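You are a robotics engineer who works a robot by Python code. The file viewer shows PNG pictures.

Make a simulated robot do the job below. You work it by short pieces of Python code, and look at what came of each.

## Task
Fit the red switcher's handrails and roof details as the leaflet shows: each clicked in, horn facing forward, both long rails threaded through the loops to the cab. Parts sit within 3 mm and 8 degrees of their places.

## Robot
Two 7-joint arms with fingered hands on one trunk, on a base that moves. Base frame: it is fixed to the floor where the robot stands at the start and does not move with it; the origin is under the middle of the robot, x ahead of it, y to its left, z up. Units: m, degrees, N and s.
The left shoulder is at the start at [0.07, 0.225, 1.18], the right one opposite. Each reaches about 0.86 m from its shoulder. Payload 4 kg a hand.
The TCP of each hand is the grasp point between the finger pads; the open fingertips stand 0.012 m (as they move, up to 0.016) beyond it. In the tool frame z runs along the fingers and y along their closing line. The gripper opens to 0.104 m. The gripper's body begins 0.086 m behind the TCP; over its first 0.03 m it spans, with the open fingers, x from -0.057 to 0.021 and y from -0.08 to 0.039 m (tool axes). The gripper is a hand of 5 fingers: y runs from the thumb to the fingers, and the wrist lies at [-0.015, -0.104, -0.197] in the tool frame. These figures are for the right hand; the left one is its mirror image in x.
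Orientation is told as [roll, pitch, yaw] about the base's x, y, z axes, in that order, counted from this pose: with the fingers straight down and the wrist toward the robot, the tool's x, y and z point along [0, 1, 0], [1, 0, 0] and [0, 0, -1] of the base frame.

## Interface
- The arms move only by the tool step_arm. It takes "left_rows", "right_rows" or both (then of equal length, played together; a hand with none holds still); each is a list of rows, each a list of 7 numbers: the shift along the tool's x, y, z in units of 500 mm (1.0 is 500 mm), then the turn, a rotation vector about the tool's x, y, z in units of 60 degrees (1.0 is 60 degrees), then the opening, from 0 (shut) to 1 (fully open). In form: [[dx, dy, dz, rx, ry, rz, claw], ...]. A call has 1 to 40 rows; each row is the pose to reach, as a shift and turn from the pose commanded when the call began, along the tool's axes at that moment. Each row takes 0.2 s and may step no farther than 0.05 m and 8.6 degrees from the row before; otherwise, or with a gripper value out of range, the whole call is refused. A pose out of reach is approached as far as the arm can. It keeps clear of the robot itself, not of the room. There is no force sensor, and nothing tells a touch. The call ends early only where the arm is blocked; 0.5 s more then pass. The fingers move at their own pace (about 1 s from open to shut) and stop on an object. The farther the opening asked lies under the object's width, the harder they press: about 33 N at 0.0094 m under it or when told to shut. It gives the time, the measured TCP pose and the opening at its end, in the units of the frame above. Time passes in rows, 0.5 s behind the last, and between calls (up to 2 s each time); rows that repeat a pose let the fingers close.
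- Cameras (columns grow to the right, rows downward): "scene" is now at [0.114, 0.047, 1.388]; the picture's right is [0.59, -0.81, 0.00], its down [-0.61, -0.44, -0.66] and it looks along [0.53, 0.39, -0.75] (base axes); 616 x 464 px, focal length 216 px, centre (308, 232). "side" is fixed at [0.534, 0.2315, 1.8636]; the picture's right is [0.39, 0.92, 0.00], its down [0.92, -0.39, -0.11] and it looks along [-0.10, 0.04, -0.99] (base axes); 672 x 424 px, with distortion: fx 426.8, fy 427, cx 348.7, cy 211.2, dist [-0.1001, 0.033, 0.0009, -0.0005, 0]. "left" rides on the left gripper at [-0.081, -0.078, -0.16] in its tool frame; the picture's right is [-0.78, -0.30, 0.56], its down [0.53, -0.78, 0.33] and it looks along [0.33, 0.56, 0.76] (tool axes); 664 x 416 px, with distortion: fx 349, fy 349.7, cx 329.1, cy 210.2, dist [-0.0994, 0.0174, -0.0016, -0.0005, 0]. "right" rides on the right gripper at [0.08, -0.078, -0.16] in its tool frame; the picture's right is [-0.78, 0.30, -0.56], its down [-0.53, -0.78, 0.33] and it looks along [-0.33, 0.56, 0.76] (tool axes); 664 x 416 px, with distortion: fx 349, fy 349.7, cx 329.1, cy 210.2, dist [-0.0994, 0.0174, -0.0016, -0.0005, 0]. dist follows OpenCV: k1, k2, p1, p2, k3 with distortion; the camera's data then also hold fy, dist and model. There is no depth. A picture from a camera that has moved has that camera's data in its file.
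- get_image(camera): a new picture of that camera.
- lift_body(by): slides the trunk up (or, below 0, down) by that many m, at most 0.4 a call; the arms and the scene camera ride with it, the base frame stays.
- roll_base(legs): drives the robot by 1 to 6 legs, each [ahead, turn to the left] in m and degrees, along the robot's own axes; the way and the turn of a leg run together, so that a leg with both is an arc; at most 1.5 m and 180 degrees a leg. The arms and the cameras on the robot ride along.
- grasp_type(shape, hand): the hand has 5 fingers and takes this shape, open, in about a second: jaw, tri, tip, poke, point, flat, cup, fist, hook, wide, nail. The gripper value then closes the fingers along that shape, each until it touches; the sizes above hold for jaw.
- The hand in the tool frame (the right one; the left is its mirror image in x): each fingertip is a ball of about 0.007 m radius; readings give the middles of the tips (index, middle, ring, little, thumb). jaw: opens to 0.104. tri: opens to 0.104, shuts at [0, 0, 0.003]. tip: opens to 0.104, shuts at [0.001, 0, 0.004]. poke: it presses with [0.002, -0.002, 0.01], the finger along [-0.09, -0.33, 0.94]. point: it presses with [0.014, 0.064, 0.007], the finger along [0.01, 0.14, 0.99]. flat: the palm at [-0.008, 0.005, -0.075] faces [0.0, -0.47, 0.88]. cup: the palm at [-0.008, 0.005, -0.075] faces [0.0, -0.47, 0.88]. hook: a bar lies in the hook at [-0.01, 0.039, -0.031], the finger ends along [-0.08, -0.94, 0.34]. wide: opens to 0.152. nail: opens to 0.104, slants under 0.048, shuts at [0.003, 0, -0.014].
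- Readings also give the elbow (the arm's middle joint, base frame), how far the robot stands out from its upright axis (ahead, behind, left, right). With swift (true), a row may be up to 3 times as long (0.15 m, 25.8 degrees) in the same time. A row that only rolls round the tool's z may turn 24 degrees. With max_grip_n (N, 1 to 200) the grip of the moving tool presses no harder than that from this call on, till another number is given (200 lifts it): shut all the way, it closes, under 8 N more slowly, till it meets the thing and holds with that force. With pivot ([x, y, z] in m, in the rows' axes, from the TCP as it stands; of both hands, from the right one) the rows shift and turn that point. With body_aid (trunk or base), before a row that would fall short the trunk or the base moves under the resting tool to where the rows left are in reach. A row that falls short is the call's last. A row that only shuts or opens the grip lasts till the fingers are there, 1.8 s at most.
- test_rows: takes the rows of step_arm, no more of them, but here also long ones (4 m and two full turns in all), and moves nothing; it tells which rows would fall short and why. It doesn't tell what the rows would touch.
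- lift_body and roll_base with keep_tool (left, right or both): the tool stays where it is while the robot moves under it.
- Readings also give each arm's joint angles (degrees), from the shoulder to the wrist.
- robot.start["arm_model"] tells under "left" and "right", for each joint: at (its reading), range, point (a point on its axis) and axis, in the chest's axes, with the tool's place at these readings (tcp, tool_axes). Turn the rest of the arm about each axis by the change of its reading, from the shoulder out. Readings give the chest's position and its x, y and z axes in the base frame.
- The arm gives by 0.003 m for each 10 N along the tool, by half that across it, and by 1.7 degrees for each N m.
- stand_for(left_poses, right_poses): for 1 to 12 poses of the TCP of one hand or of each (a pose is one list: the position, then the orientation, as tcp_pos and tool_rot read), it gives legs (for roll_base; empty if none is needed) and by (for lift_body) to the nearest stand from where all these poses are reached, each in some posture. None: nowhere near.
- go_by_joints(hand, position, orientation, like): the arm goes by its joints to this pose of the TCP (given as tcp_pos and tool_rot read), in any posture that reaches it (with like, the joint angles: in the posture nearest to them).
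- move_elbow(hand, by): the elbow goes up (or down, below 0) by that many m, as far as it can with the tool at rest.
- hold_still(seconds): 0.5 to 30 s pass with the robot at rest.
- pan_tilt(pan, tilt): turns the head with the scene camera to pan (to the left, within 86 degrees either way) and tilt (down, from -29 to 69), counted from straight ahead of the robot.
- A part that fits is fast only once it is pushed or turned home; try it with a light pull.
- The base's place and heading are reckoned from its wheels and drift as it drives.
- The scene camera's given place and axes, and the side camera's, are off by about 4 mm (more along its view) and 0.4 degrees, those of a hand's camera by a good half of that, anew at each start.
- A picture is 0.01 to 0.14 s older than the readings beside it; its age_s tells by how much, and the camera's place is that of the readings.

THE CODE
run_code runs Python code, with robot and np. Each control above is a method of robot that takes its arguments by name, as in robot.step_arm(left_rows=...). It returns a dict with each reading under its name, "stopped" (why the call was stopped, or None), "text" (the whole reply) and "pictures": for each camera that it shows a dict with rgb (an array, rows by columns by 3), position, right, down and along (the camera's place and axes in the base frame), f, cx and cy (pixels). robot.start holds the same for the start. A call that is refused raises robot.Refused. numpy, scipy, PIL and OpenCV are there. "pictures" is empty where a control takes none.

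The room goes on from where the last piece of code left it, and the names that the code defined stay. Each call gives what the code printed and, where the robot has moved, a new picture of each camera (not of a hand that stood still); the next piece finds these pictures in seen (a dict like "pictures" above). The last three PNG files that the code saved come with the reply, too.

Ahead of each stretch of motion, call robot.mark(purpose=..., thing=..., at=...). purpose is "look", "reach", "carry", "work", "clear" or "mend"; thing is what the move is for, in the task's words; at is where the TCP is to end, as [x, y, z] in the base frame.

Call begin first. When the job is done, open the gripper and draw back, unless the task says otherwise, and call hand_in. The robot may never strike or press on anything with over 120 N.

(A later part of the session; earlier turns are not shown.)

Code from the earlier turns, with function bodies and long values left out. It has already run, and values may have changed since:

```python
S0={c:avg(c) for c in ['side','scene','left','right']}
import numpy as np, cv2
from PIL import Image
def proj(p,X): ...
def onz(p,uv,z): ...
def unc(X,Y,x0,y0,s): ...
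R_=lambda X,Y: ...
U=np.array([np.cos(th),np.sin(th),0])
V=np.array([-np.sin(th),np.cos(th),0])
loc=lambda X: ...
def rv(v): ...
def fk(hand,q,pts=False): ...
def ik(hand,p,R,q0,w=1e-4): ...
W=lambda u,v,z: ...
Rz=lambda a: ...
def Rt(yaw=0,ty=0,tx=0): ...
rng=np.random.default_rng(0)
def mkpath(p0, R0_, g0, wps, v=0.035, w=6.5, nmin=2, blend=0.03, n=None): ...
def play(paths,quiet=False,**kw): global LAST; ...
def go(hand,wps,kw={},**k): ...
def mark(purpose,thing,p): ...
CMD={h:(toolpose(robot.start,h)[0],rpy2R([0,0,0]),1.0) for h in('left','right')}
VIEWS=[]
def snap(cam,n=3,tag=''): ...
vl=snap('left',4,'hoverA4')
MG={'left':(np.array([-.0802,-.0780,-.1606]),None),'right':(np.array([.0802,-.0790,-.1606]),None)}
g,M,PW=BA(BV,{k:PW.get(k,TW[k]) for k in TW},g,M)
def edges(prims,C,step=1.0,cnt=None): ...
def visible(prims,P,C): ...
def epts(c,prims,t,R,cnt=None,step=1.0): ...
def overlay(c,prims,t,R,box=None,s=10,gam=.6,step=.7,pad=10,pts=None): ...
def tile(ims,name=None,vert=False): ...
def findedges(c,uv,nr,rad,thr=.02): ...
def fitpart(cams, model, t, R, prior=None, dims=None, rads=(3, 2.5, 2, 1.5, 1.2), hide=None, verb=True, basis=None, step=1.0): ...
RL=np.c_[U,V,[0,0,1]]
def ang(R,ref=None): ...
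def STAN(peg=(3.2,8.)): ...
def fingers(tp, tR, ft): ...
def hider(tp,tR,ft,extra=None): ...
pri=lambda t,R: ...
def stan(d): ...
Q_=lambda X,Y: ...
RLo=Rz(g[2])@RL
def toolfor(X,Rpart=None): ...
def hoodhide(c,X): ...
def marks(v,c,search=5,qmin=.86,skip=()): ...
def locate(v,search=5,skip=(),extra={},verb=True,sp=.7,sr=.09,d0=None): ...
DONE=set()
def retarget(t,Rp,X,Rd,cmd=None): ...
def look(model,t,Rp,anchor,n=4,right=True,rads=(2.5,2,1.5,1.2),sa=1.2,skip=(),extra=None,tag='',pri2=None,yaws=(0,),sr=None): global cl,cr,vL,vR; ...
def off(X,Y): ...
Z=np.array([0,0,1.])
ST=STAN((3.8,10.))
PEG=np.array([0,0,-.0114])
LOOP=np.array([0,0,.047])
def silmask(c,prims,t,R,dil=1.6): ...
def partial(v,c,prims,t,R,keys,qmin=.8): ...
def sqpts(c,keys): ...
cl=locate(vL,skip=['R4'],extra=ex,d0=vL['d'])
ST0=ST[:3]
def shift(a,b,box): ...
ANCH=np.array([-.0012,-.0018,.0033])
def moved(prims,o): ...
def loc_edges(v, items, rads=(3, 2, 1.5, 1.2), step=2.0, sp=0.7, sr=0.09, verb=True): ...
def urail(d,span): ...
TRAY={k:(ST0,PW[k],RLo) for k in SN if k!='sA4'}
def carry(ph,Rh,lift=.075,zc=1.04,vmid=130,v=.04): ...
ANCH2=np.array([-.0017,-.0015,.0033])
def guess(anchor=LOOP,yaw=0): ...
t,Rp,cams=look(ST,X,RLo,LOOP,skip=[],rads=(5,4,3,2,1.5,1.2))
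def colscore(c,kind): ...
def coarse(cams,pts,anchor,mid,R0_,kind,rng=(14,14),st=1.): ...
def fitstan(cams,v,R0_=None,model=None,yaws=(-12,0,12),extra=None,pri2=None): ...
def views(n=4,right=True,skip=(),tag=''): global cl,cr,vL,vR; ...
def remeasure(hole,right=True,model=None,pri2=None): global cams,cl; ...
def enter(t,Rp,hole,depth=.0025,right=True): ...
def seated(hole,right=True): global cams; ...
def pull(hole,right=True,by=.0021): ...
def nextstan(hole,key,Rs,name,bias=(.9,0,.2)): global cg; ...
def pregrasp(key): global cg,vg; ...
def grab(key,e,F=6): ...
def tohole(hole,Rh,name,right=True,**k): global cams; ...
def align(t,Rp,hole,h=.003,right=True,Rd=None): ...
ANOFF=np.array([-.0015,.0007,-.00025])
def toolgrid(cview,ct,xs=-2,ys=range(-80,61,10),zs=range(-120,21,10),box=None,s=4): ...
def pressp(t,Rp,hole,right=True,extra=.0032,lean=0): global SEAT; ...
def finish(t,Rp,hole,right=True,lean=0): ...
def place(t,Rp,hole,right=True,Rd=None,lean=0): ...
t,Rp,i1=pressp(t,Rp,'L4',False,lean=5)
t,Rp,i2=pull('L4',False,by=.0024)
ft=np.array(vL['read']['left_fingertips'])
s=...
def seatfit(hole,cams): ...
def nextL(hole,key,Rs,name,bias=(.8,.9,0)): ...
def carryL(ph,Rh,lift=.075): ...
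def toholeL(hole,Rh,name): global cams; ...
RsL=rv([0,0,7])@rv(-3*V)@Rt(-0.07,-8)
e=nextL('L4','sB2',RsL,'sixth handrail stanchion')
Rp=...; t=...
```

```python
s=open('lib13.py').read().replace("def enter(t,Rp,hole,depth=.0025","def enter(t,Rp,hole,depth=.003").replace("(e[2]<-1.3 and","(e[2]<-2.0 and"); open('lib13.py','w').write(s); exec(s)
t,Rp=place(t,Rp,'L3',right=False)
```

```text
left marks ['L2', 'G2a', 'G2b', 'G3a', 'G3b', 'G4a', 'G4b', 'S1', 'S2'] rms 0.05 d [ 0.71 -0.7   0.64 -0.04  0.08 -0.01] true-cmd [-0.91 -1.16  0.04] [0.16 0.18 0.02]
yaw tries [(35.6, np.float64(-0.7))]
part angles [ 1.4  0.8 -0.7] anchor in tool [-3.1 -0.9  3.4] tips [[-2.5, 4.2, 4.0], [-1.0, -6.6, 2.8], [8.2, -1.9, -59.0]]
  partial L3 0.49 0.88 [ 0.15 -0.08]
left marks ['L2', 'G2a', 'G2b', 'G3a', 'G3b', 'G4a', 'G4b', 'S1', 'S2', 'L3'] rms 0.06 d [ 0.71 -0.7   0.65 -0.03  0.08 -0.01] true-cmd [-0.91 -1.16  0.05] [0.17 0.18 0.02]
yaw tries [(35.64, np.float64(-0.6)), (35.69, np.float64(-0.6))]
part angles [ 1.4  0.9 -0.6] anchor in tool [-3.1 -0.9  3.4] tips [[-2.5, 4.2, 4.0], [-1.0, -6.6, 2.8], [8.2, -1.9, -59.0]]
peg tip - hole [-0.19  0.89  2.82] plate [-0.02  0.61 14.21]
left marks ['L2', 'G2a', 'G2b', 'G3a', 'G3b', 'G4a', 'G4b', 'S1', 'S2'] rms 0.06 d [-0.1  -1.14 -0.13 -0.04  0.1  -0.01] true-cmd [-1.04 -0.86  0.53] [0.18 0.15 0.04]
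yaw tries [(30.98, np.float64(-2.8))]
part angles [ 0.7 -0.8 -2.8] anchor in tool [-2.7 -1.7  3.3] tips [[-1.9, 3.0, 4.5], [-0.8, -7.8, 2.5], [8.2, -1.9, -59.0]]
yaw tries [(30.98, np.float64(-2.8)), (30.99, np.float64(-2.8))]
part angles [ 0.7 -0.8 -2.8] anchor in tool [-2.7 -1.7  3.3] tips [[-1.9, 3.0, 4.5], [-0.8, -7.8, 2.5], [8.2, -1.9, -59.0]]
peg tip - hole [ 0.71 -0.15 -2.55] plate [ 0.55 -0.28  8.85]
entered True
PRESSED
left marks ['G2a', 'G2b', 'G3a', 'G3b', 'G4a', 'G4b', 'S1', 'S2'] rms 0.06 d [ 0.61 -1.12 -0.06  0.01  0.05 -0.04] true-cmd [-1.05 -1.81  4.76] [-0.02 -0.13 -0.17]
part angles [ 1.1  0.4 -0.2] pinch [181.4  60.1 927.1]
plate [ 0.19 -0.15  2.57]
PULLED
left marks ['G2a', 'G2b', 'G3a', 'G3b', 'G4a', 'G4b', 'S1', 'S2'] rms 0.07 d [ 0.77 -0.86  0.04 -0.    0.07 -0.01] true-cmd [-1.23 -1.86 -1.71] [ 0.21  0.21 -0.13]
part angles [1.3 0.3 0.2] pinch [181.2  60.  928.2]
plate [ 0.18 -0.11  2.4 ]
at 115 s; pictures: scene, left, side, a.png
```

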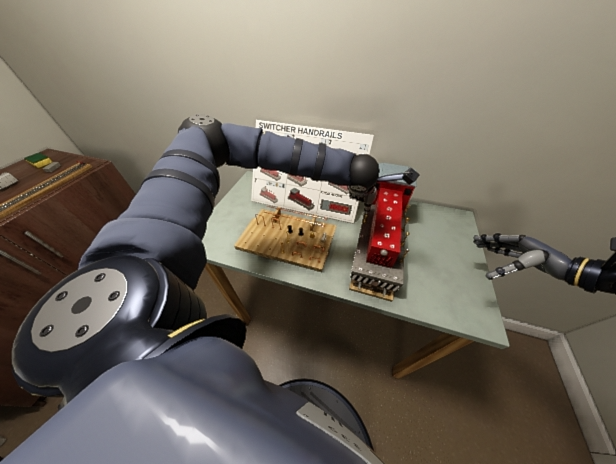

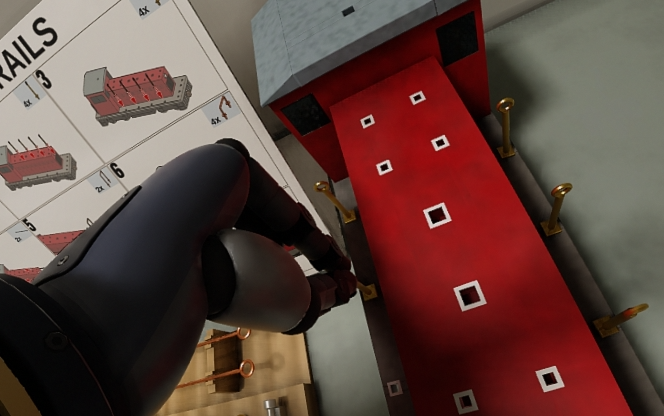

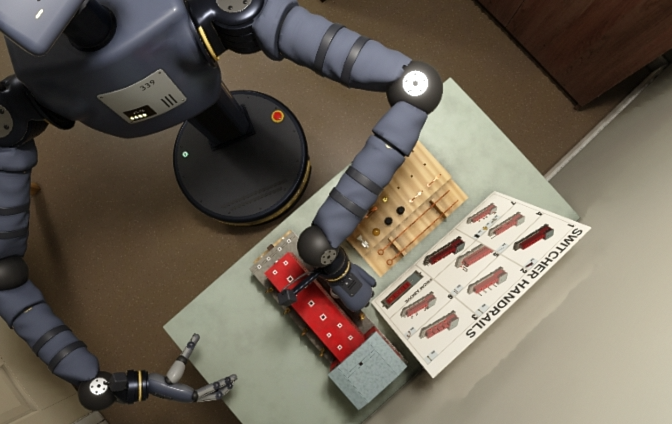

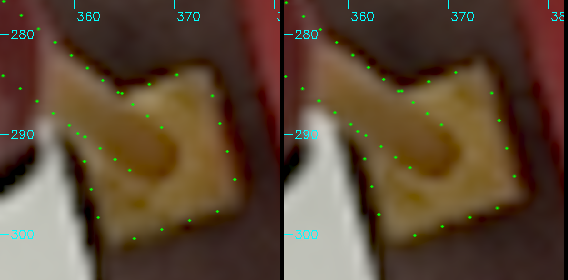

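```python
RsL=rv([0,0,6])@rv(-1.5*V)@Rt(-0.07,-7)
e=nextL('L3','sA1',RsL,'seventh handrail stanchion',bias=(1.2,.5,-.3))
if np.linalg.norm(e)<.002 and grab('sA1',e):
    t,Rp=toholeL('L2',RsL,'seventh stanchion to its left-hand hole')
```

```text
left t 120.1 uvz [ 32.4 288.9 870.7] err [-1.6  0.1 -1.1] [-0.08 -0.21 -0.08] w 0.0117 q [87, 94, -114, 138, 29, -60, 92]
edges 334 rms 0.68 d [ 0.02 -0.73  1.17 -0.05 -0.07  0.05] true-cmd [-1.61 -0.75 -0.06]
loop - anchor [0.4  0.26 0.36]
tips [[-2.0, 6.1, 4.4], [0.1, -6.5, 2.5]] apart 12.9
left t 124.4 uvz [120.5  62.4 949.2] err [-2.  -0.9  1.5] [-0.09 -0.11 -0.08] w 0.0 q [95, 46, -103, 117, 50, -80, 104]
left marks ['L1', 'G1a', 'G1b', 'G2a', 'G2b', 'G3a', 'G3b', 'G4a', 'G4b', 'B', 'S1', 'S2'] rms 0.05 d [ 1.   -0.98  0.61 -0.06  0.05 -0.01] true-cmd [-1.23 -1.63  0.43] [-0.08  0.01 -0.05]
yaw tries [(44.5, np.float64(-0.4)), (43.75, np.float64(-0.5)), (43.73, np.float64(-0.5))]
part angles [ 0.7  0.  -0.4] anchor in tool [-1.4 -0.1  4. ] tips [[-0.6, 5.0, 4.0], [0.7, -6.3, 4.1], [8.9, -1.9, -58.9]]
peg tip - hole [0.1  0.42 6.8 ]
at 124 s; pictures: scene, left, side, b.png, a.png
```

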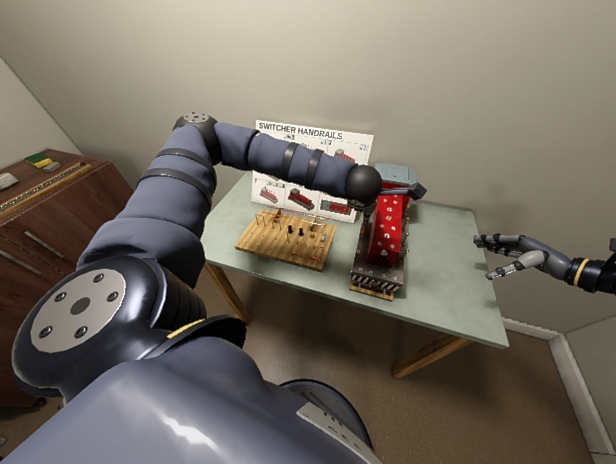

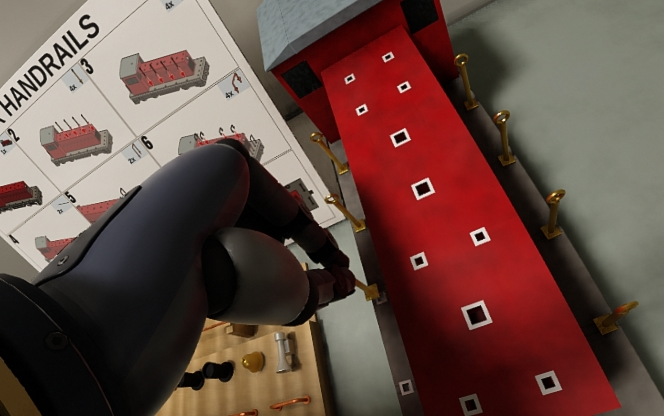

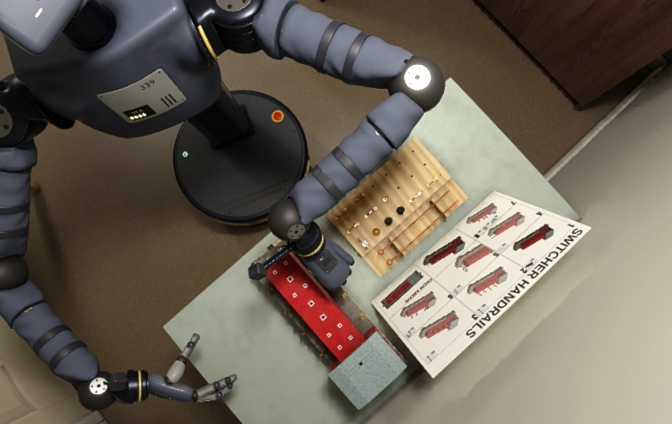

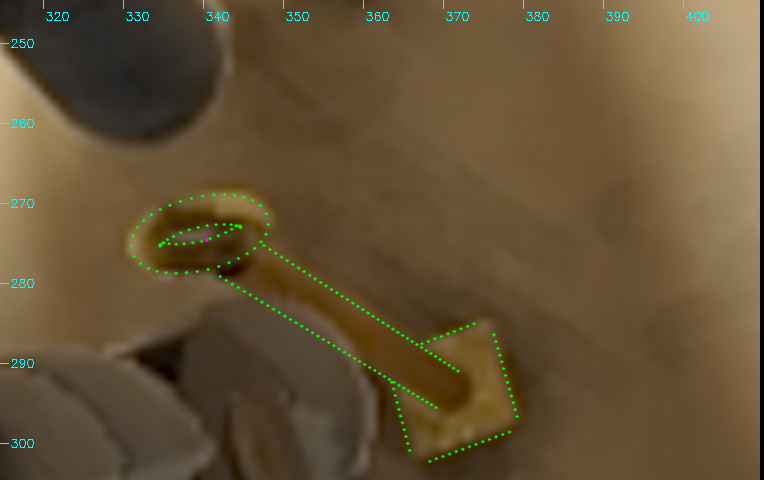

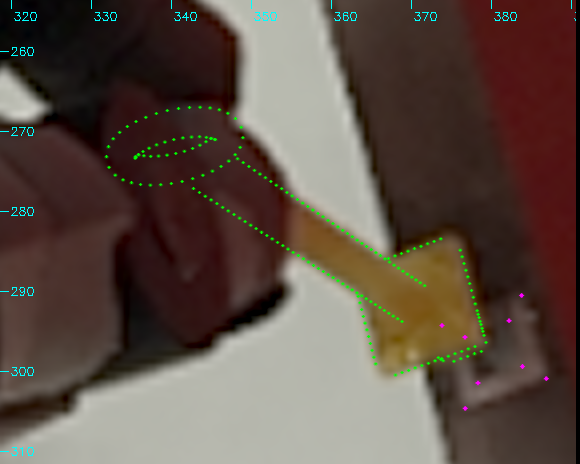

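```python
t,Rp=finish(t,Rp,'L2',right=False)
```

```text
left marks ['L1', 'G1a', 'G1b', 'G2a', 'G2b', 'G3a', 'G3b', 'G4a', 'G4b', 'B', 'S1', 'S2'] rms 0.06 d [ 0.86 -0.88  0.17 -0.03  0.09 -0.03] true-cmd [-0.36 -0.88  0.36] [-0.1  -0.04 -0.06]
yaw tries [(35.46, np.float64(-3.2))]
part angles [ 0.1  0.6 -3.2] anchor in tool [-1.6 -0.1  3.3] tips [[-0.6, 5.0, 4.0], [-0.2, -6.1, 3.1], [8.9, -1.9, -58.9]]
yaw tries [(35.43, np.float64(-3.3)), (35.54, np.float64(-3.2))]
part angles [ 0.1  0.6 -3.2] anchor in tool [-1.6 -0.1  3.3] tips [[-0.6, 5.0, 4.0], [-0.2, -6.1, 3.1], [8.9, -1.9, -58.9]]
peg tip - hole [ 0.25  0.05 -2.36] plate [0.38 0.02 9.04]
entered True
PRESSED
left marks ['G1b', 'G2a', 'G2b', 'G3a', 'G3b', 'G4a', 'G4b', 'B', 'S1', 'S2'] rms 0.05 d [ 0.64 -0.64 -0.36 -0.    0.12 -0.05] true-cmd [-0.79 -1.53  4.32] [-0.28 -0.37  0.03]
part angles [ 1.3 -0.6  3.3] pinch [119.6  59.2 926.9]
plate [ 0.31 -0.29  2.48]
PULLED
left marks ['G1b', 'G2a', 'G2b', 'G3a', 'G3b', 'G4a', 'G4b', 'B', 'S1', 'S2'] rms 0.05 d [-0.09 -1.01  0.1   0.    0.04  0.03] true-cmd [-1.1  -0.98 -1.52] [-0.01 -0.02 -0.01]
part angles [ 1.3 -1.   1.8] pinch [119.3  59.8 928.7]
plate [ 0.21 -0.2   2.43]
at 128 s; pictures: scene, left, side, a.png
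```

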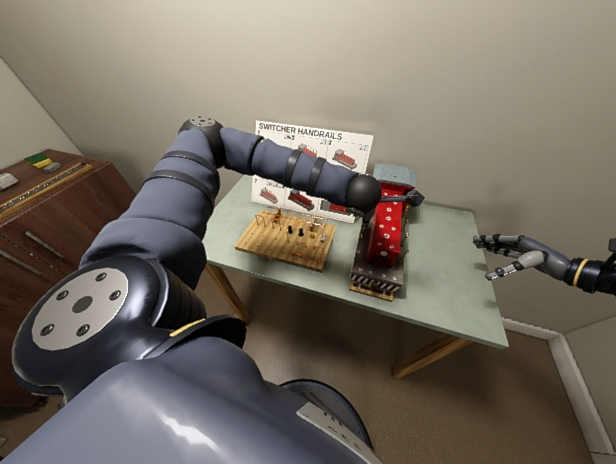

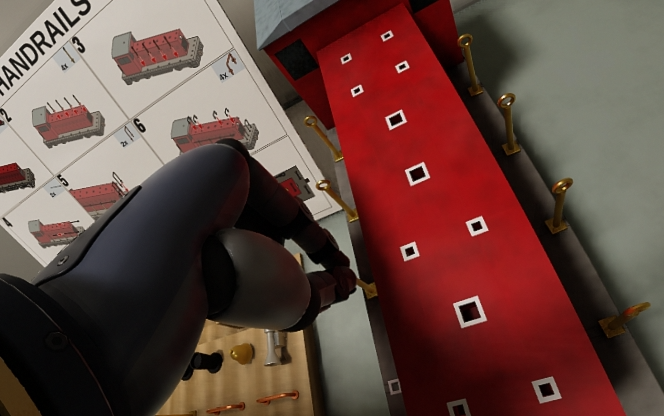

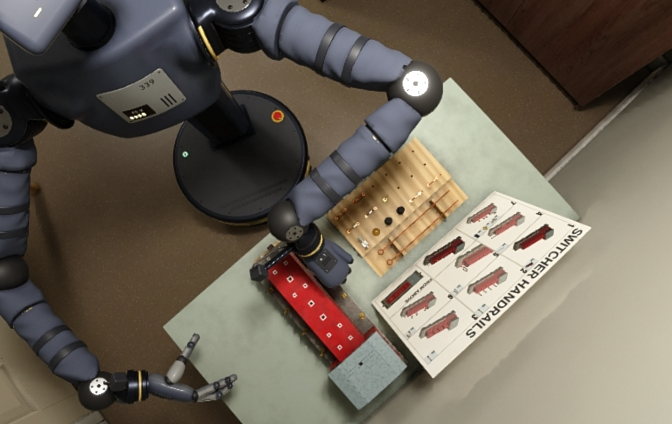

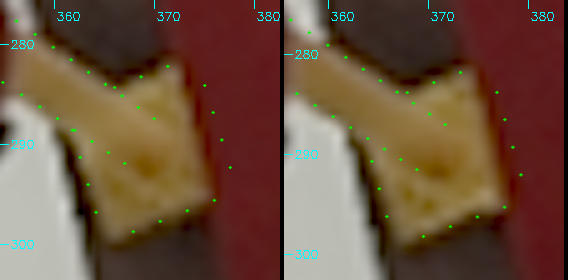

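```python
e=nextL('L2','sB1',RsL,'eighth handrail stanchion',bias=(1.4,.5,-.1))
if np.linalg.norm(e)<.002 and grab('sB1',e):
    t,Rp=toholeL('L1',RsL,'eighth stanchion to its left-hand hole')
```

```text
left t 132.6 uvz [ 78.3 290.3 871.7] err [-0.8  1.5 -0.3] [ 0.09  0.11 -0.18] w 0.013 q [86, 89, -110, 130, 34, -57, 88]
edges 256 rms 0.73 d [ 0.28 -1.05  0.28 -0.05 -0.06  0.13] true-cmd [-1.14  0.32 -0.27]
loop - anchor [-0.25 -0.82  0.37]
tips [[-2.1, 2.1, 4.2], [1.1, -8.6, 2.7]] apart 11.3
left t 137.1 uvz [ 62.7  63.4 948.3] err [0.3 0.  0.6] [ 0.09  0.11 -0.18] w 0.0 q [96, 45, -103, 127, 49, -87, 113]
left marks ['G1a', 'G1b', 'G2a', 'G2b', 'G3a', 'G3b', 'G4a', 'G4b', 'E1', 'E2', 'E3', 'E4', 'B', 'S1', 'S2'] rms 0.04 d [ 0.04 -0.93  0.62  0.11  0.03  0.08] true-cmd [-0.59 -1.23  0.66] [ 0.19  0.17 -0.08]
yaw tries [(36.13, np.float64(-6.7)), (39.27, np.float64(-5.7)), (37.34, np.float64(-5.3))]
part angles [ 1.  -3.6 -5.7] anchor in tool [-2.4 -2.3  3.9] tips [[-3.0, 2.8, 4.3], [-0.2, -7.2, 4.0], [8.7, -2.4, -59.0]]
peg tip - hole [ 2.41 -0.2   7.28]
at 137 s; pictures: scene, left, side, b.png, a.png
```

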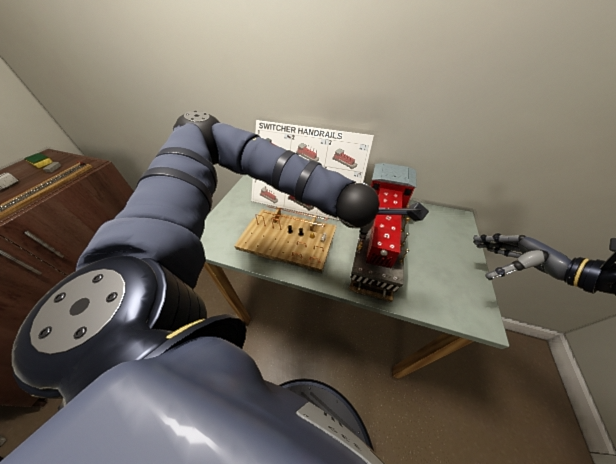

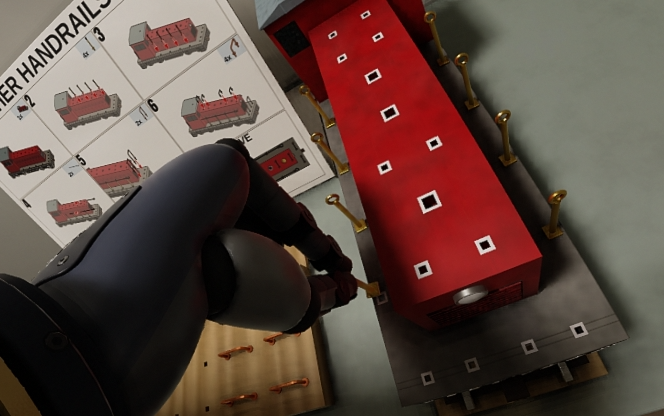

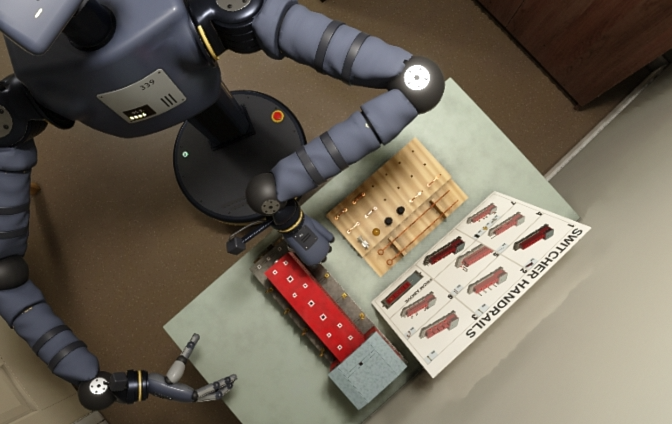

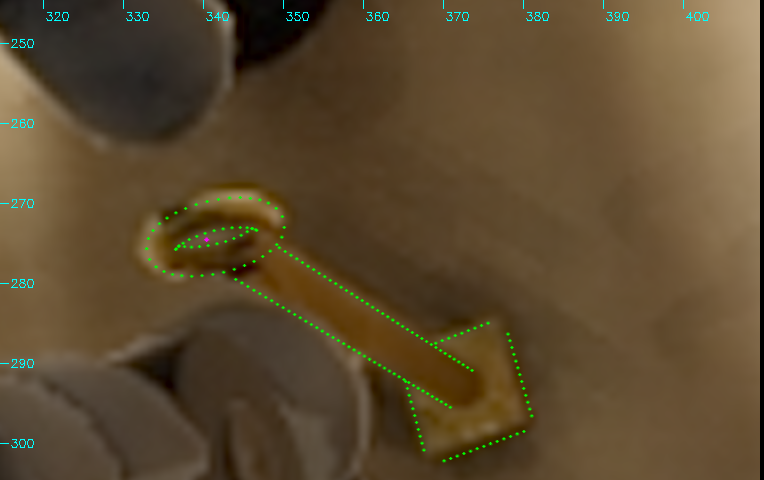

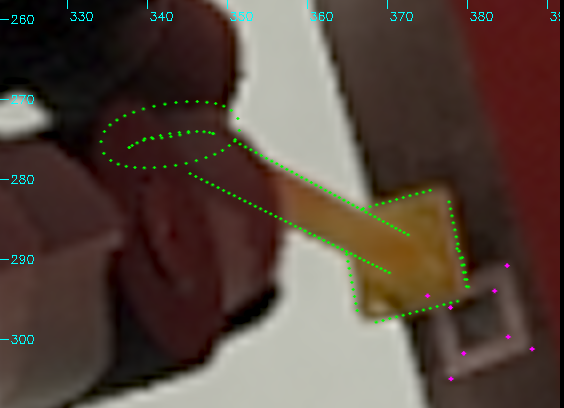

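```python
t,Rp=place(t,Rp,'L1',right=False)
```

```text
left marks ['G1a', 'G1b', 'G2a', 'G2b', 'G3a', 'G3b', 'G4a', 'E1', 'E2', 'E3', 'E4', 'B', 'S1', 'S2'] rms 0.05 d [-0.08 -0.41 -0.01  0.12  0.1  -0.01] true-cmd [-0.65 -1.06  0.14] [-0.03  0.24 -0.  ]
yaw tries [(33.9, np.float64(1.5))]
part angles [-0.1 -0.5  1.5] anchor in tool [-2.4 -2.7  3.6] tips [[-3.0, 2.8, 4.3], [-0.4, -8.3, 3.5], [8.7, -2.4, -59.0]]
yaw tries [(33.83, np.float64(1.5)), (33.79, np.float64(1.5))]
part angles [-0.1 -0.5  1.5] anchor in tool [-2.4 -2.7  3.6] tips [[-3.0, 2.8, 4.3], [-0.4, -8.3, 3.5], [8.7, -2.4, -59.0]]
peg tip - hole [-0.12 -0.01  2.69] plate [-2.300e-01  1.000e-02  1.408e+01]
left marks ['G1a', 'G1b', 'G2a', 'G2b', 'G3a', 'G3b', 'E1', 'E2', 'E3', 'E4', 'B', 'S1', 'S2'] rms 0.05 d [ 0.25 -0.87  0.41  0.14  0.14 -0.01] true-cmd [-0.24 -0.84 -0.14] [-0.    0.22 -0.05]
yaw tries [(31.06, np.float64(2.7))]
part angles [0.6 0.7 2.7] anchor in tool [-3.2 -1.9  3.5] tips [[-2.7, 3.1, 4.3], [-1.3, -8.1, 2.9], [8.7, -2.4, -59.0]]
yaw tries [(31.17, np.float64(2.7)), (31.05, np.float64(2.7))]
part angles [0.6 0.7 2.7] anchor in tool [-3.2 -1.9  3.5] tips [[-2.7, 3.1, 4.3], [-1.3, -8.1, 2.9], [8.7, -2.4, -59.0]]
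peg tip - hole [ 0.12  0.33 -3.02] plate [0.25 0.21 8.38]
entered True
PRESSED
left marks ['G1a', 'G1b', 'G2a', 'G2b', 'G3a', 'E1', 'E2', 'E3', 'E4', 'B', 'S1', 'S2'] rms 0.04 d [-0.05 -1.54  0.26  0.05  0.08 -0.01] true-cmd [-0.44 -1.33  4.09] [-0.19 -0.1   0.1 ]
part angles [ 0.5 -0.3  2.1] pinch [ 61.3  61.2 927.2]
plate [ 0.16 -0.16  2.44]
PULLED
left marks ['G1a', 'G1b', 'G2a', 'G2b', 'G3a', 'E1', 'E2', 'E3', 'E4', 'B', 'S1', 'S2'] rms 0.04 d [ 0.49 -1.18 -0.62  0.06  0.06 -0.04] true-cmd [-0.89 -1.22 -2.14] [0.08 0.29 0.1 ]
part angles [ 0.3 -1.   1.9] pinch [ 60.8  61.4 928.6]
plate [ 0.09 -0.08  2.4 ]
at 142 s; pictures: scene, left, side, a.png
```

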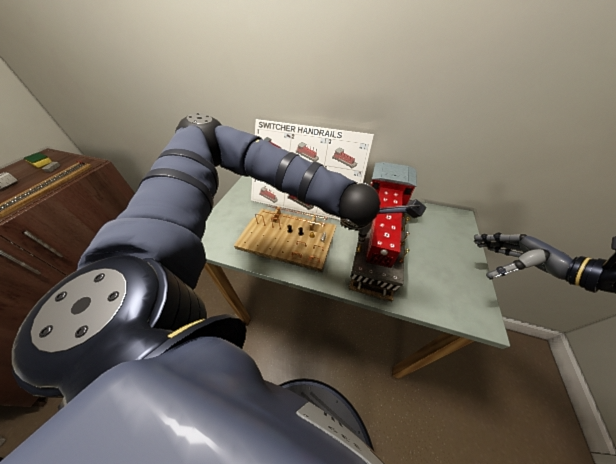

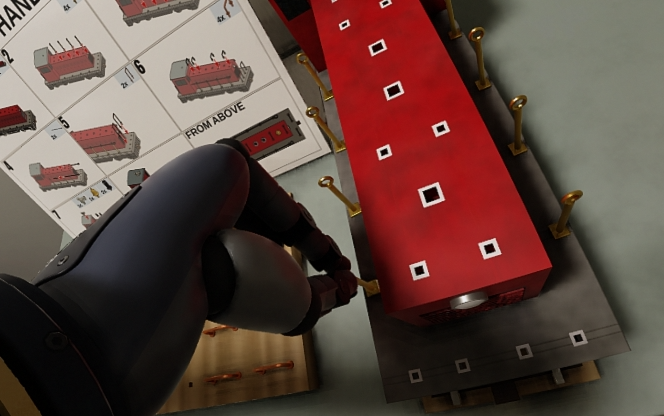

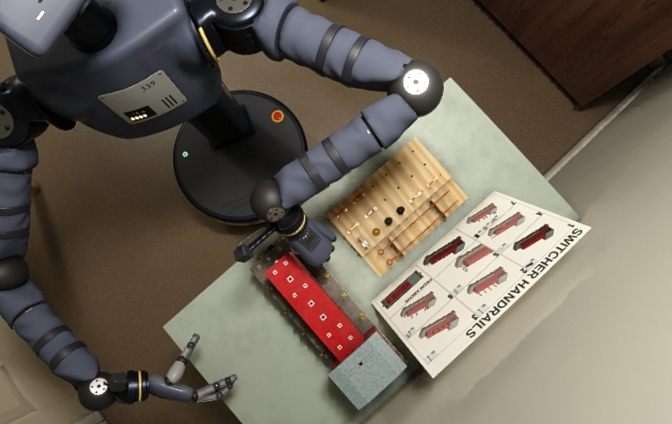

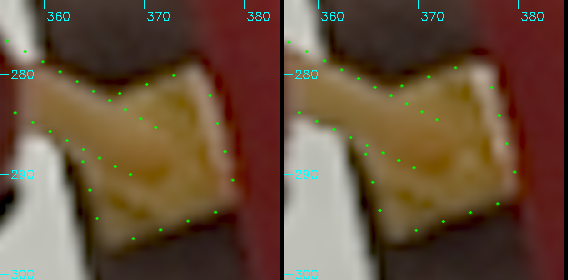

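```python
LV=[v for v in VIEWS if v['cam']=='left' and 'c' in v]
print([(i,v['tag'],v['read']['time_s']) for i,v in enumerate(LV) if v['tag']])
byt=lambda ts:[v for v in LV if abs(v['read']['time_s']-ts)<.06][0]
vA=byt(132.6); vB=byt(110.7); vC=byt(120.1)
def rail(d): return [('tor',(0,0,0),(0,0,1),d[0],d[1]),('cyl',(d[0]+d[1],0,0),(d[3],0,0),d[2])]
Rtray=Rz(90)@RLo; ims=[]
for k in('ring1','ring2'):
    cams_=[vA['c'],vB['c'],vC['c'],S0['left']['c']]
    for c in cams_: c.pop('lg',None)
    def hd(ic,c,Xw,uv,P,I): return (uv[:,0]<np.interp(uv[:,1],[135,140,200,250,290,335,336,416],[-9,250,312,357,357,300,205,205]))
    t,R,d=fitpart(cams_,rail,PW[k],Rtray,dims=np.array([6,1.4,1.4,226.]),hide=hd,rads=(2.5,2,1.5,1.2),step=1.5,prior=lambda t,R:ang(R,Rtray)/[2,1,1])
    print(k,(loc(t)*1000).round(2),ang(R,Rtray).round(2)); PW[k+'f']=t
ims=[overlay(vA['c'],rail(d),t,R,box=(340,0,664,150),s=4,gam=.8,step=2),overlay(vB['c'],rail(d),t,R,box=(190,320,330,416),s=5,gam=.8,step=1.5)]
tile(ims,'a.png',vert=True);
```

```text
[(0, 'hoverA4', 5.2), (1, 'pregraspA4', 7.2), (2, 'hoverR4', 19.3), (9, 'preA3', 32.5), (10, 'heldA3', 33.8), (16, 'presB4', 49.3), (25, 'presB3', 68.3), (37, 'presA2', 90.5), (43, 'presB2', 105.9), (49, 'presA1', 120.1), (54, 'presB1', 132.6)]
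fit n [152, 104, 168, 251] rms 0.66 moved [ 0.33  0.37 -0.05 -0.13 -1.1  -0.31] sd [0.06 0.05 0.08 0.28 0.79 0.06] [  5.88   1.38   1.4  226.  ]
ring1 [164.67 190.71 841.47] [-1.    0.48 -0.31]
fit n [169, 76, 185, 250] rms 0.67 moved [-0.14  0.26  0.2  -0.08 -1.81 -0.44] sd [0.09 0.05 0.1  0.28 0.86 0.07] [  5.79   1.45   1.5  226.  ]
ring2 [196.76 190.77 841.73] [-1.69  0.66 -0.44]
at 142 s; pictures: a.png
```

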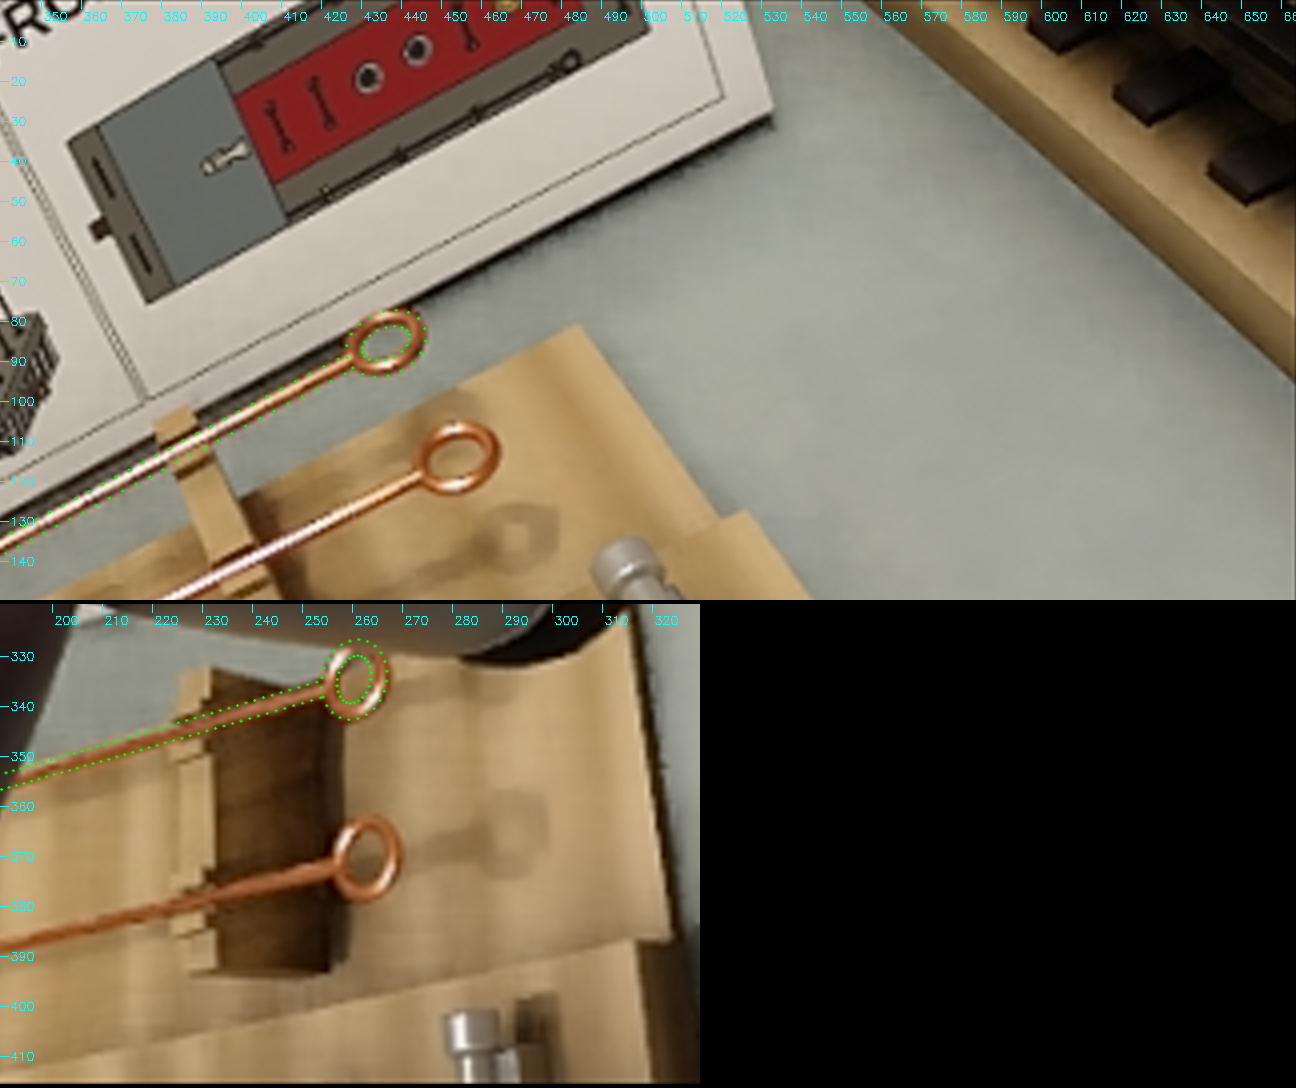

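```python
print((np.array([loc(x) for x in onz(vB['c'],[unc(178,775-604,190,320,5),unc(216,775-604,190,320,5),unc(212,670-604,190,320,5),unc(215,970-604,190,320,5)],.8405)])*1000).round(1))
print((np.array([loc(x) for x in onz(vl['c'],[unc(440,75,315,110,9),unc(500,65,315,110,9),unc(565,302,315,110,9),unc(622,250,315,110,9)],.8405)])*1000).round(1))
print('table edge',(np.array([loc(x) for x in onz(S0['right']['c'],[R_(0,1040),R_(900,1150)],.80)])*1000).round(1))
q=LAST['left_joint angles']
def ikrep(n,p,R,q,cz=1.181):
    qq,e,mg=ik('left',p-[0,0,cz],R,q); pts=fk('left',qq,True)[2]; print(n,qq.round(0),round(e,4),round(mg),'elbow',(pts[3]+[0,0,cz]).round(2),'cam',(p+R@MG['left'][0]).round(2)); return qq
RpR=rv(12*V)@Rt(-.07); RpL=rv(-12*V)@Rt(-.07)
for nm,Rq,u_,v_ in(('R',RpR,164.6,-58),('L',RpL,196.8,60)):
    q=LAST['left_joint angles']
    q=ikrep(nm+' pick',W(u_,255,845),Rq,q)
    for uu in(-120,-60,20): q=ikrep(nm+' %d'%uu,W(uu,v_,932),Rz(-90)@Rq,q)
# hand level, closing line upright, for the eye
for nm,R_h in(('palm up',np.c_[-V,-Z,U]),('palm down',np.c_[V,Z,U]),('left side palm down',np.c_[U,Z,-V])):
  for uu,vv in((-35,60),(51,60),(51,-58)):
    best=None
    for k in range(6):
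        q0=np.array(LAST['left_joint angles'])+rng.normal(0,1,7)*[30,30,40,20,70,50,70]*(k>0)
        qq,e,mg=ik('left',W(uu,vv,928)-[0,0,1.181],R_h,q0)
        if best is None or (e<1e-3 and mg>best[2]) or e<best[1]-1e-3: best=(qq,e,mg)
    print(nm,uu,vv,best[0].round(0),round(best[1],4),round(best[2]))
```

```text
[[188.8 234.6 840.5]
 [186.8 225.1 840.5]
 [207.3 225.6 840.5]
 [151.9 226.4 840.5]]
[[185.9 374.5 840.5]
 [181.9 368.8 840.5]
 [151.3 374.9 840.5]
 [152.4 367.7 840.5]]
table edge [[-54.7 182.8 800. ]
 [-39.7 -91.2 800. ]]
R pick [ 57.  66. -70. 101.  54. -68.  58.] 0.0 43 elbow [0.2  0.52 1.11] cam [0.51 0.28 1.02]
R -120 [ 82.  27. -89. 124.  72. -69.  27.] 0.0 20 elbow [0.37 0.36 1.14] cam [ 0.27 -0.    1.11]
R -60 [ 81.  30. -86. 115.  76. -68.  14.] 0.0 29 elbow [0.36 0.37 1.13] cam [0.33 0.02 1.11]
R 20 [ 79.  30. -82. 101.  82. -69.  -2.] 0.0 43 elbow [0.36 0.37 1.13] cam [0.4  0.04 1.11]
L pick [ 30.  65. -47. 109.  20. -60.  69.] 0.0 35 elbow [0.16 0.52 1.05] cam [0.48 0.27 0.99]
L -120 [ 38.  66. -54. 144.  70. -48.  -2.] 0.0015 0 elbow [0.17 0.52 1.07] cam [0.21 0.17 1.07]
L -60 [ 41.  65. -52. 133.  81. -49. -14.] 0.0 11 elbow [0.18 0.52 1.07] cam [0.27 0.19 1.07]
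L 20 [ 43.  59. -48. 118.  91. -55. -28.] 0.0 26 elbow [0.21 0.5  1.06] cam [0.34 0.22 1.07]
palm up -35 60 [ 101.   -0. -134.  136.   46. -103.  -16.] 0.0001 8
palm up 51 60 [ -1.  -3. -32. 128. 140.  88.  35.] 0.0001 16
palm up 51 -58 [  90.    4. -118.  109.   39.  -99.  -48.] 0.0 16
palm down -35 60 [  -6.   22.  -57.  107. -121.  -83.  102.] 0.0 32
palm down 51 60 [   3.   23.  -52.  101. -113.  -78.  106.] 0.0 37
palm down 51 -58 [  15.    8.  -61.   84. -111.  -83.  101.] 0.0 31
left side palm down -35 60 [  4.  46. -39.  94.   6.  68.  40.] 0.0 47
left side palm down 51 60 [ 16.  39. -37.  77.   2.  74.  52.] 0.0 41
left side palm down 51 -58 [ 26.  28. -48.  73.   4.  65.  44.] 0.0 50
at 142 s; pictures: none, as the robot has not moved
```

```python
p,R,_=CMD['left']; pn=SEAT
mark('clear','fitted stanchion',pn); play({'left':[(pn,R,0.),(pn,R,.09),(pn,R,.09)]},quiet=True); DONE.add('L1')
RpR=rv(12*V)@Rt(-.3)
ph=W(168,252,915)
path=mkpath(pn,R,.09,[(pn+Z*.022-U*.001,R,.09),(pn+Z*.035+V*.035,R,.2),(ph,RpR,.5)],v=.04,blend=[.010,.03])
mark('reach','first long rail',W(164.6,252,845)); play({'left':path})
r=robot.grasp_type(shape='tri',hand='left'); LAST=r; CMD['left']=(CMD['left'][0],CMD['left'][1],1.0); print(r['left_fingertips'],r['left_gripper_width'],r['left_tcp_pos'],ph)
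v9=snap('left',4,'overrail'); Image.fromarray(v9['rgb']).save('a.png')
```

```text
left t 146.0 uvz [166.7 252.3 916. ] err [-1.3  0.3  1. ] [ 0.16 -0.    0.02] w 0.0505 q [96, 69, -105, 104, 68, -66, 60]
[[-0.0079, 0.0581, 0.0031], [0.0093, 0.0566, 0.0053], [0.0245, -0.0072, -0.0551], [0.0363, -0.0088, -0.0618], [-0.0001, -0.059, 0.0012]] 0.0955 [0.5314, 0.3705, 0.9161] [0.53338117 0.37031246 0.915     ]
at 147 s; pictures: scene, left, side, a.png
```

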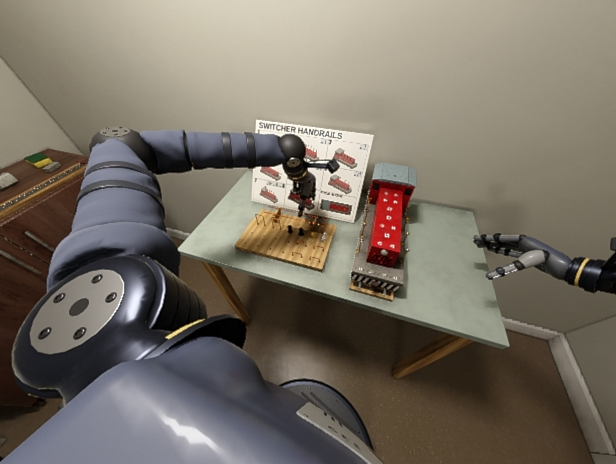

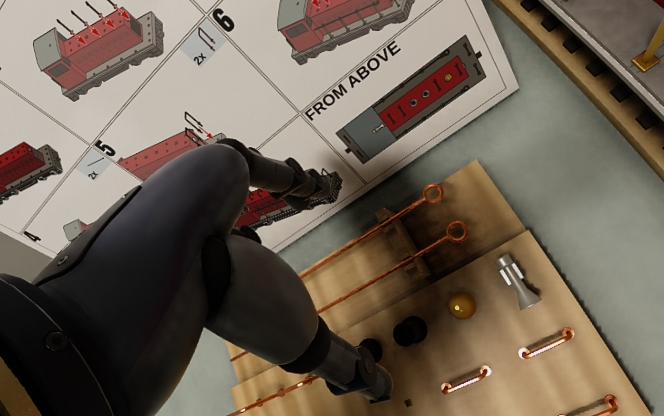

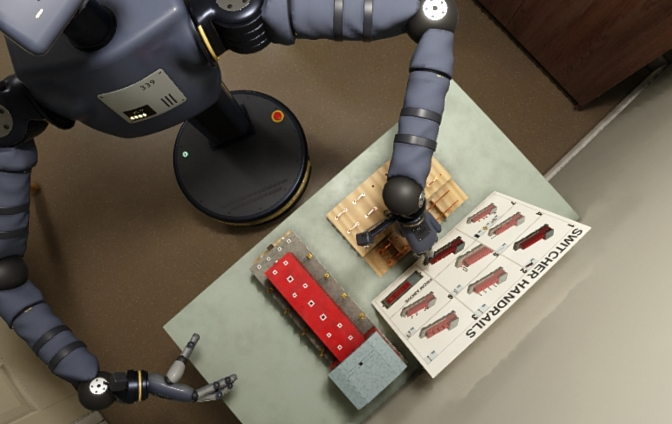

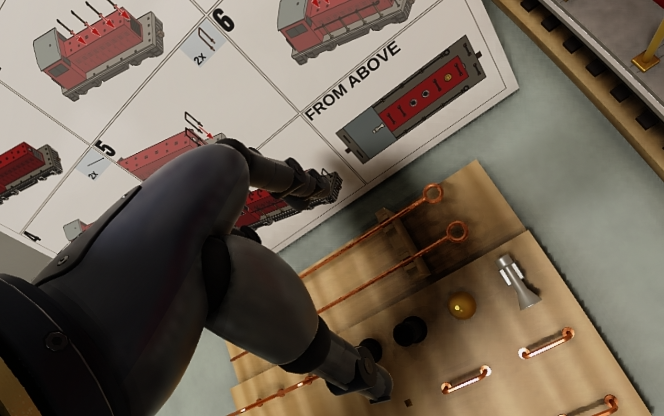

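```python
RAIL=[('tor',(0,0,0),(0,0,1),5.85,1.4),('cyl',(7.2,0,0),(226.3,0,0),1.45)]
Rtray=Rz(89.7)@RLo
TRAY['r1']=(RAIL,W(164.65,190.7,841.6),Rtray); TRAY['r2']=(RAIL,W(196.75,190.7,841.6),Rtray)
RA=np.array([0,-.0008,.0033]); Xg=W(164.9,253,841.6); pg=Xg-RpR@RA+RL@np.array([1.,.3,0])/1000
p,R,_=CMD['left']
path=[(p-Z*.002,R,.6),(p-Z*.008,R,.3),(p-Z*.016,R,.15)]+mkpath(p-Z*.016,R,.13,[(pg+Z*.03,RpR,.13),(pg,RpR,.13)],v=.018)
r=play({'left':path}); print(r['left_fingertips'])
vg=snap('left',4,'prerail1'); cg=loc_edges(vg,list(TRAY.values())); print('rod - anchor',off(Xg,cg['tp']+cg['tR']@RA))
tile([overlay(cg,RAIL,*TRAY['r1'][1:],box=(280,170,500,340),s=5,step=2,pts=proj(cg,cg['tp']+cg['tR']@RA))],'a.png');
```

```text
left t 149.2 uvz [169.  253.7 849.6] err [1.6 0.4 4.9] [ 0.16 -0.7   0.12] w 0.0162 q [90, 66, -110, 101, 62, -58, 65]
[[-0.0088, 0.0134, 0.0041], [0.0091, 0.0105, 0.003], [0.0248, -0.0063, -0.0562], [0.0356, -0.0082, -0.0637], [0.0009, -0.015, 0.002]]
edges 176 rms 0.79 d [ 0.54 -0.68 -0.45  0.01 -0.05  0.06] true-cmd [ 1.4  -0.46  4.28]
rod - anchor [-2.44  0.16 -4.26]
at 150 s; pictures: scene, left, side, a.png
```

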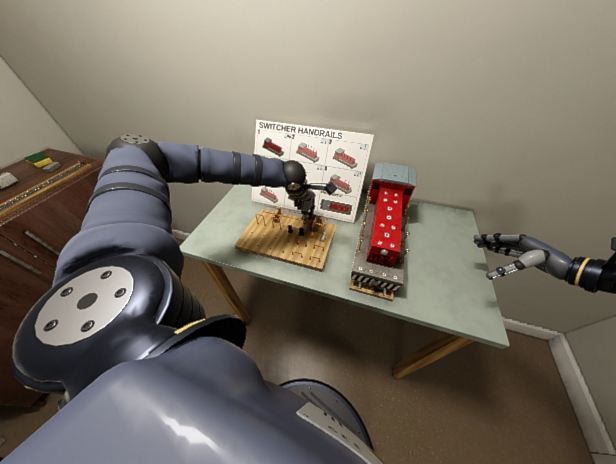

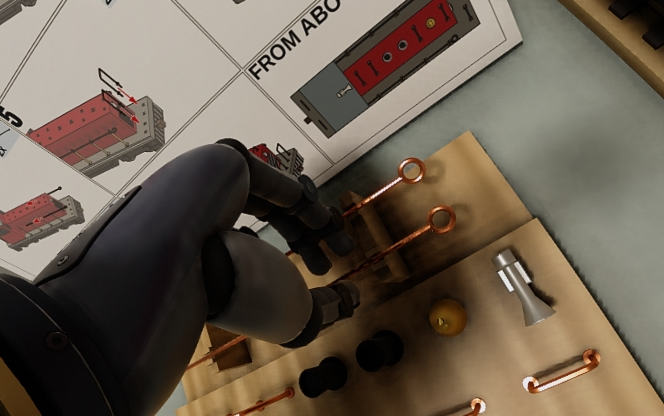

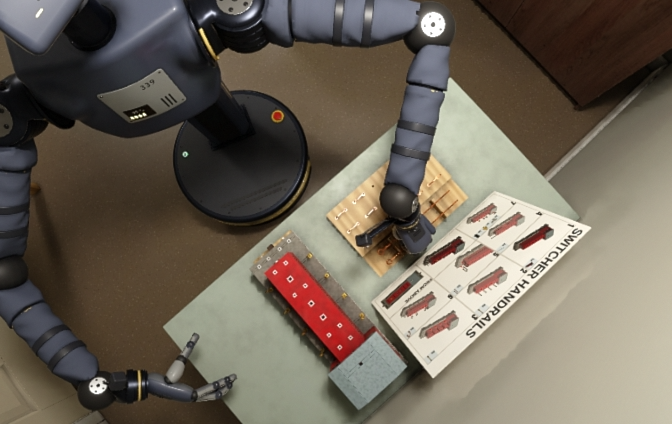

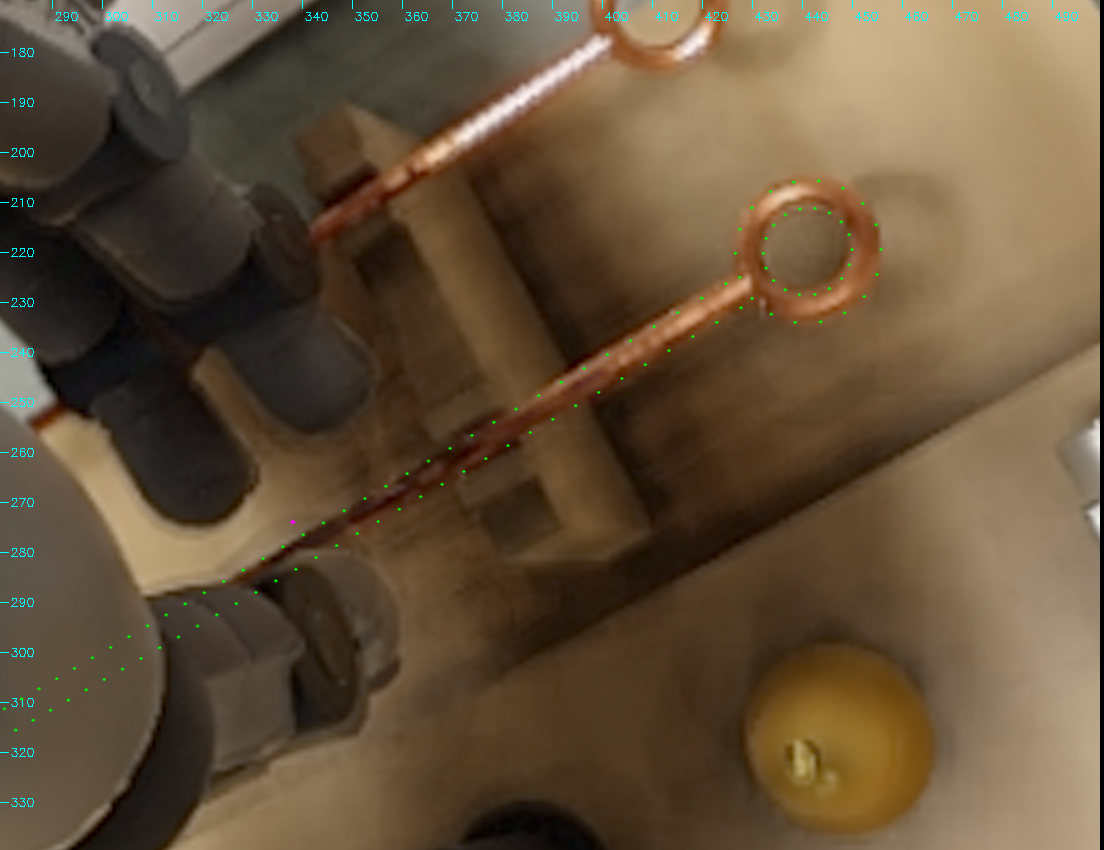

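```python
Xg=W(197.0,253,841.6); pg=Xg-RpR@RA+RL@np.array([.8,.4,0])/1000
p,R,_=CMD['left']; mark('mend','far long rail, knuckle rested on it',pg)
r=go('left',[(p+Z*.024,R,.13),(pg+Z*.024,R,.13),(pg,R,.13)],v=.014,blend=.012); print(r['left_fingertips'])
vg=snap('left',4,'prerail2'); cg=loc_edges(vg,list(TRAY.values())); print('rod - anchor',off(Xg,cg['tp']+cg['tR']@RA))
tile([overlay(cg,RAIL,*TRAY['r2'][1:],box=(280,170,500,340),s=5,step=2,pts=proj(cg,cg['tp']+cg['tR']@RA))],'a.png');
```

```text
left t 151.5 uvz [198.2 252.4 845. ] err [-1.  -1.   0.3] [ 0.06 -0.1   0.04] w 0.0125 q [88, 63, -108, 93, 65, -56, 60]
[[-0.009, 0.014, 0.0042], [0.0095, 0.014, 0.0043], [0.025, -0.007, -0.055], [0.0366, -0.0096, -0.0618], [-0.0004, -0.0148, 0.0031]]
edges 125 rms 0.83 d [ 0.54 -0.3  -1.19  0.01  0.01  0.03] true-cmd [-0.66 -0.78 -1.64]
rod - anchor [-0.14  0.38  1.64]
at 151 s; pictures: scene, left, side, a.png
```

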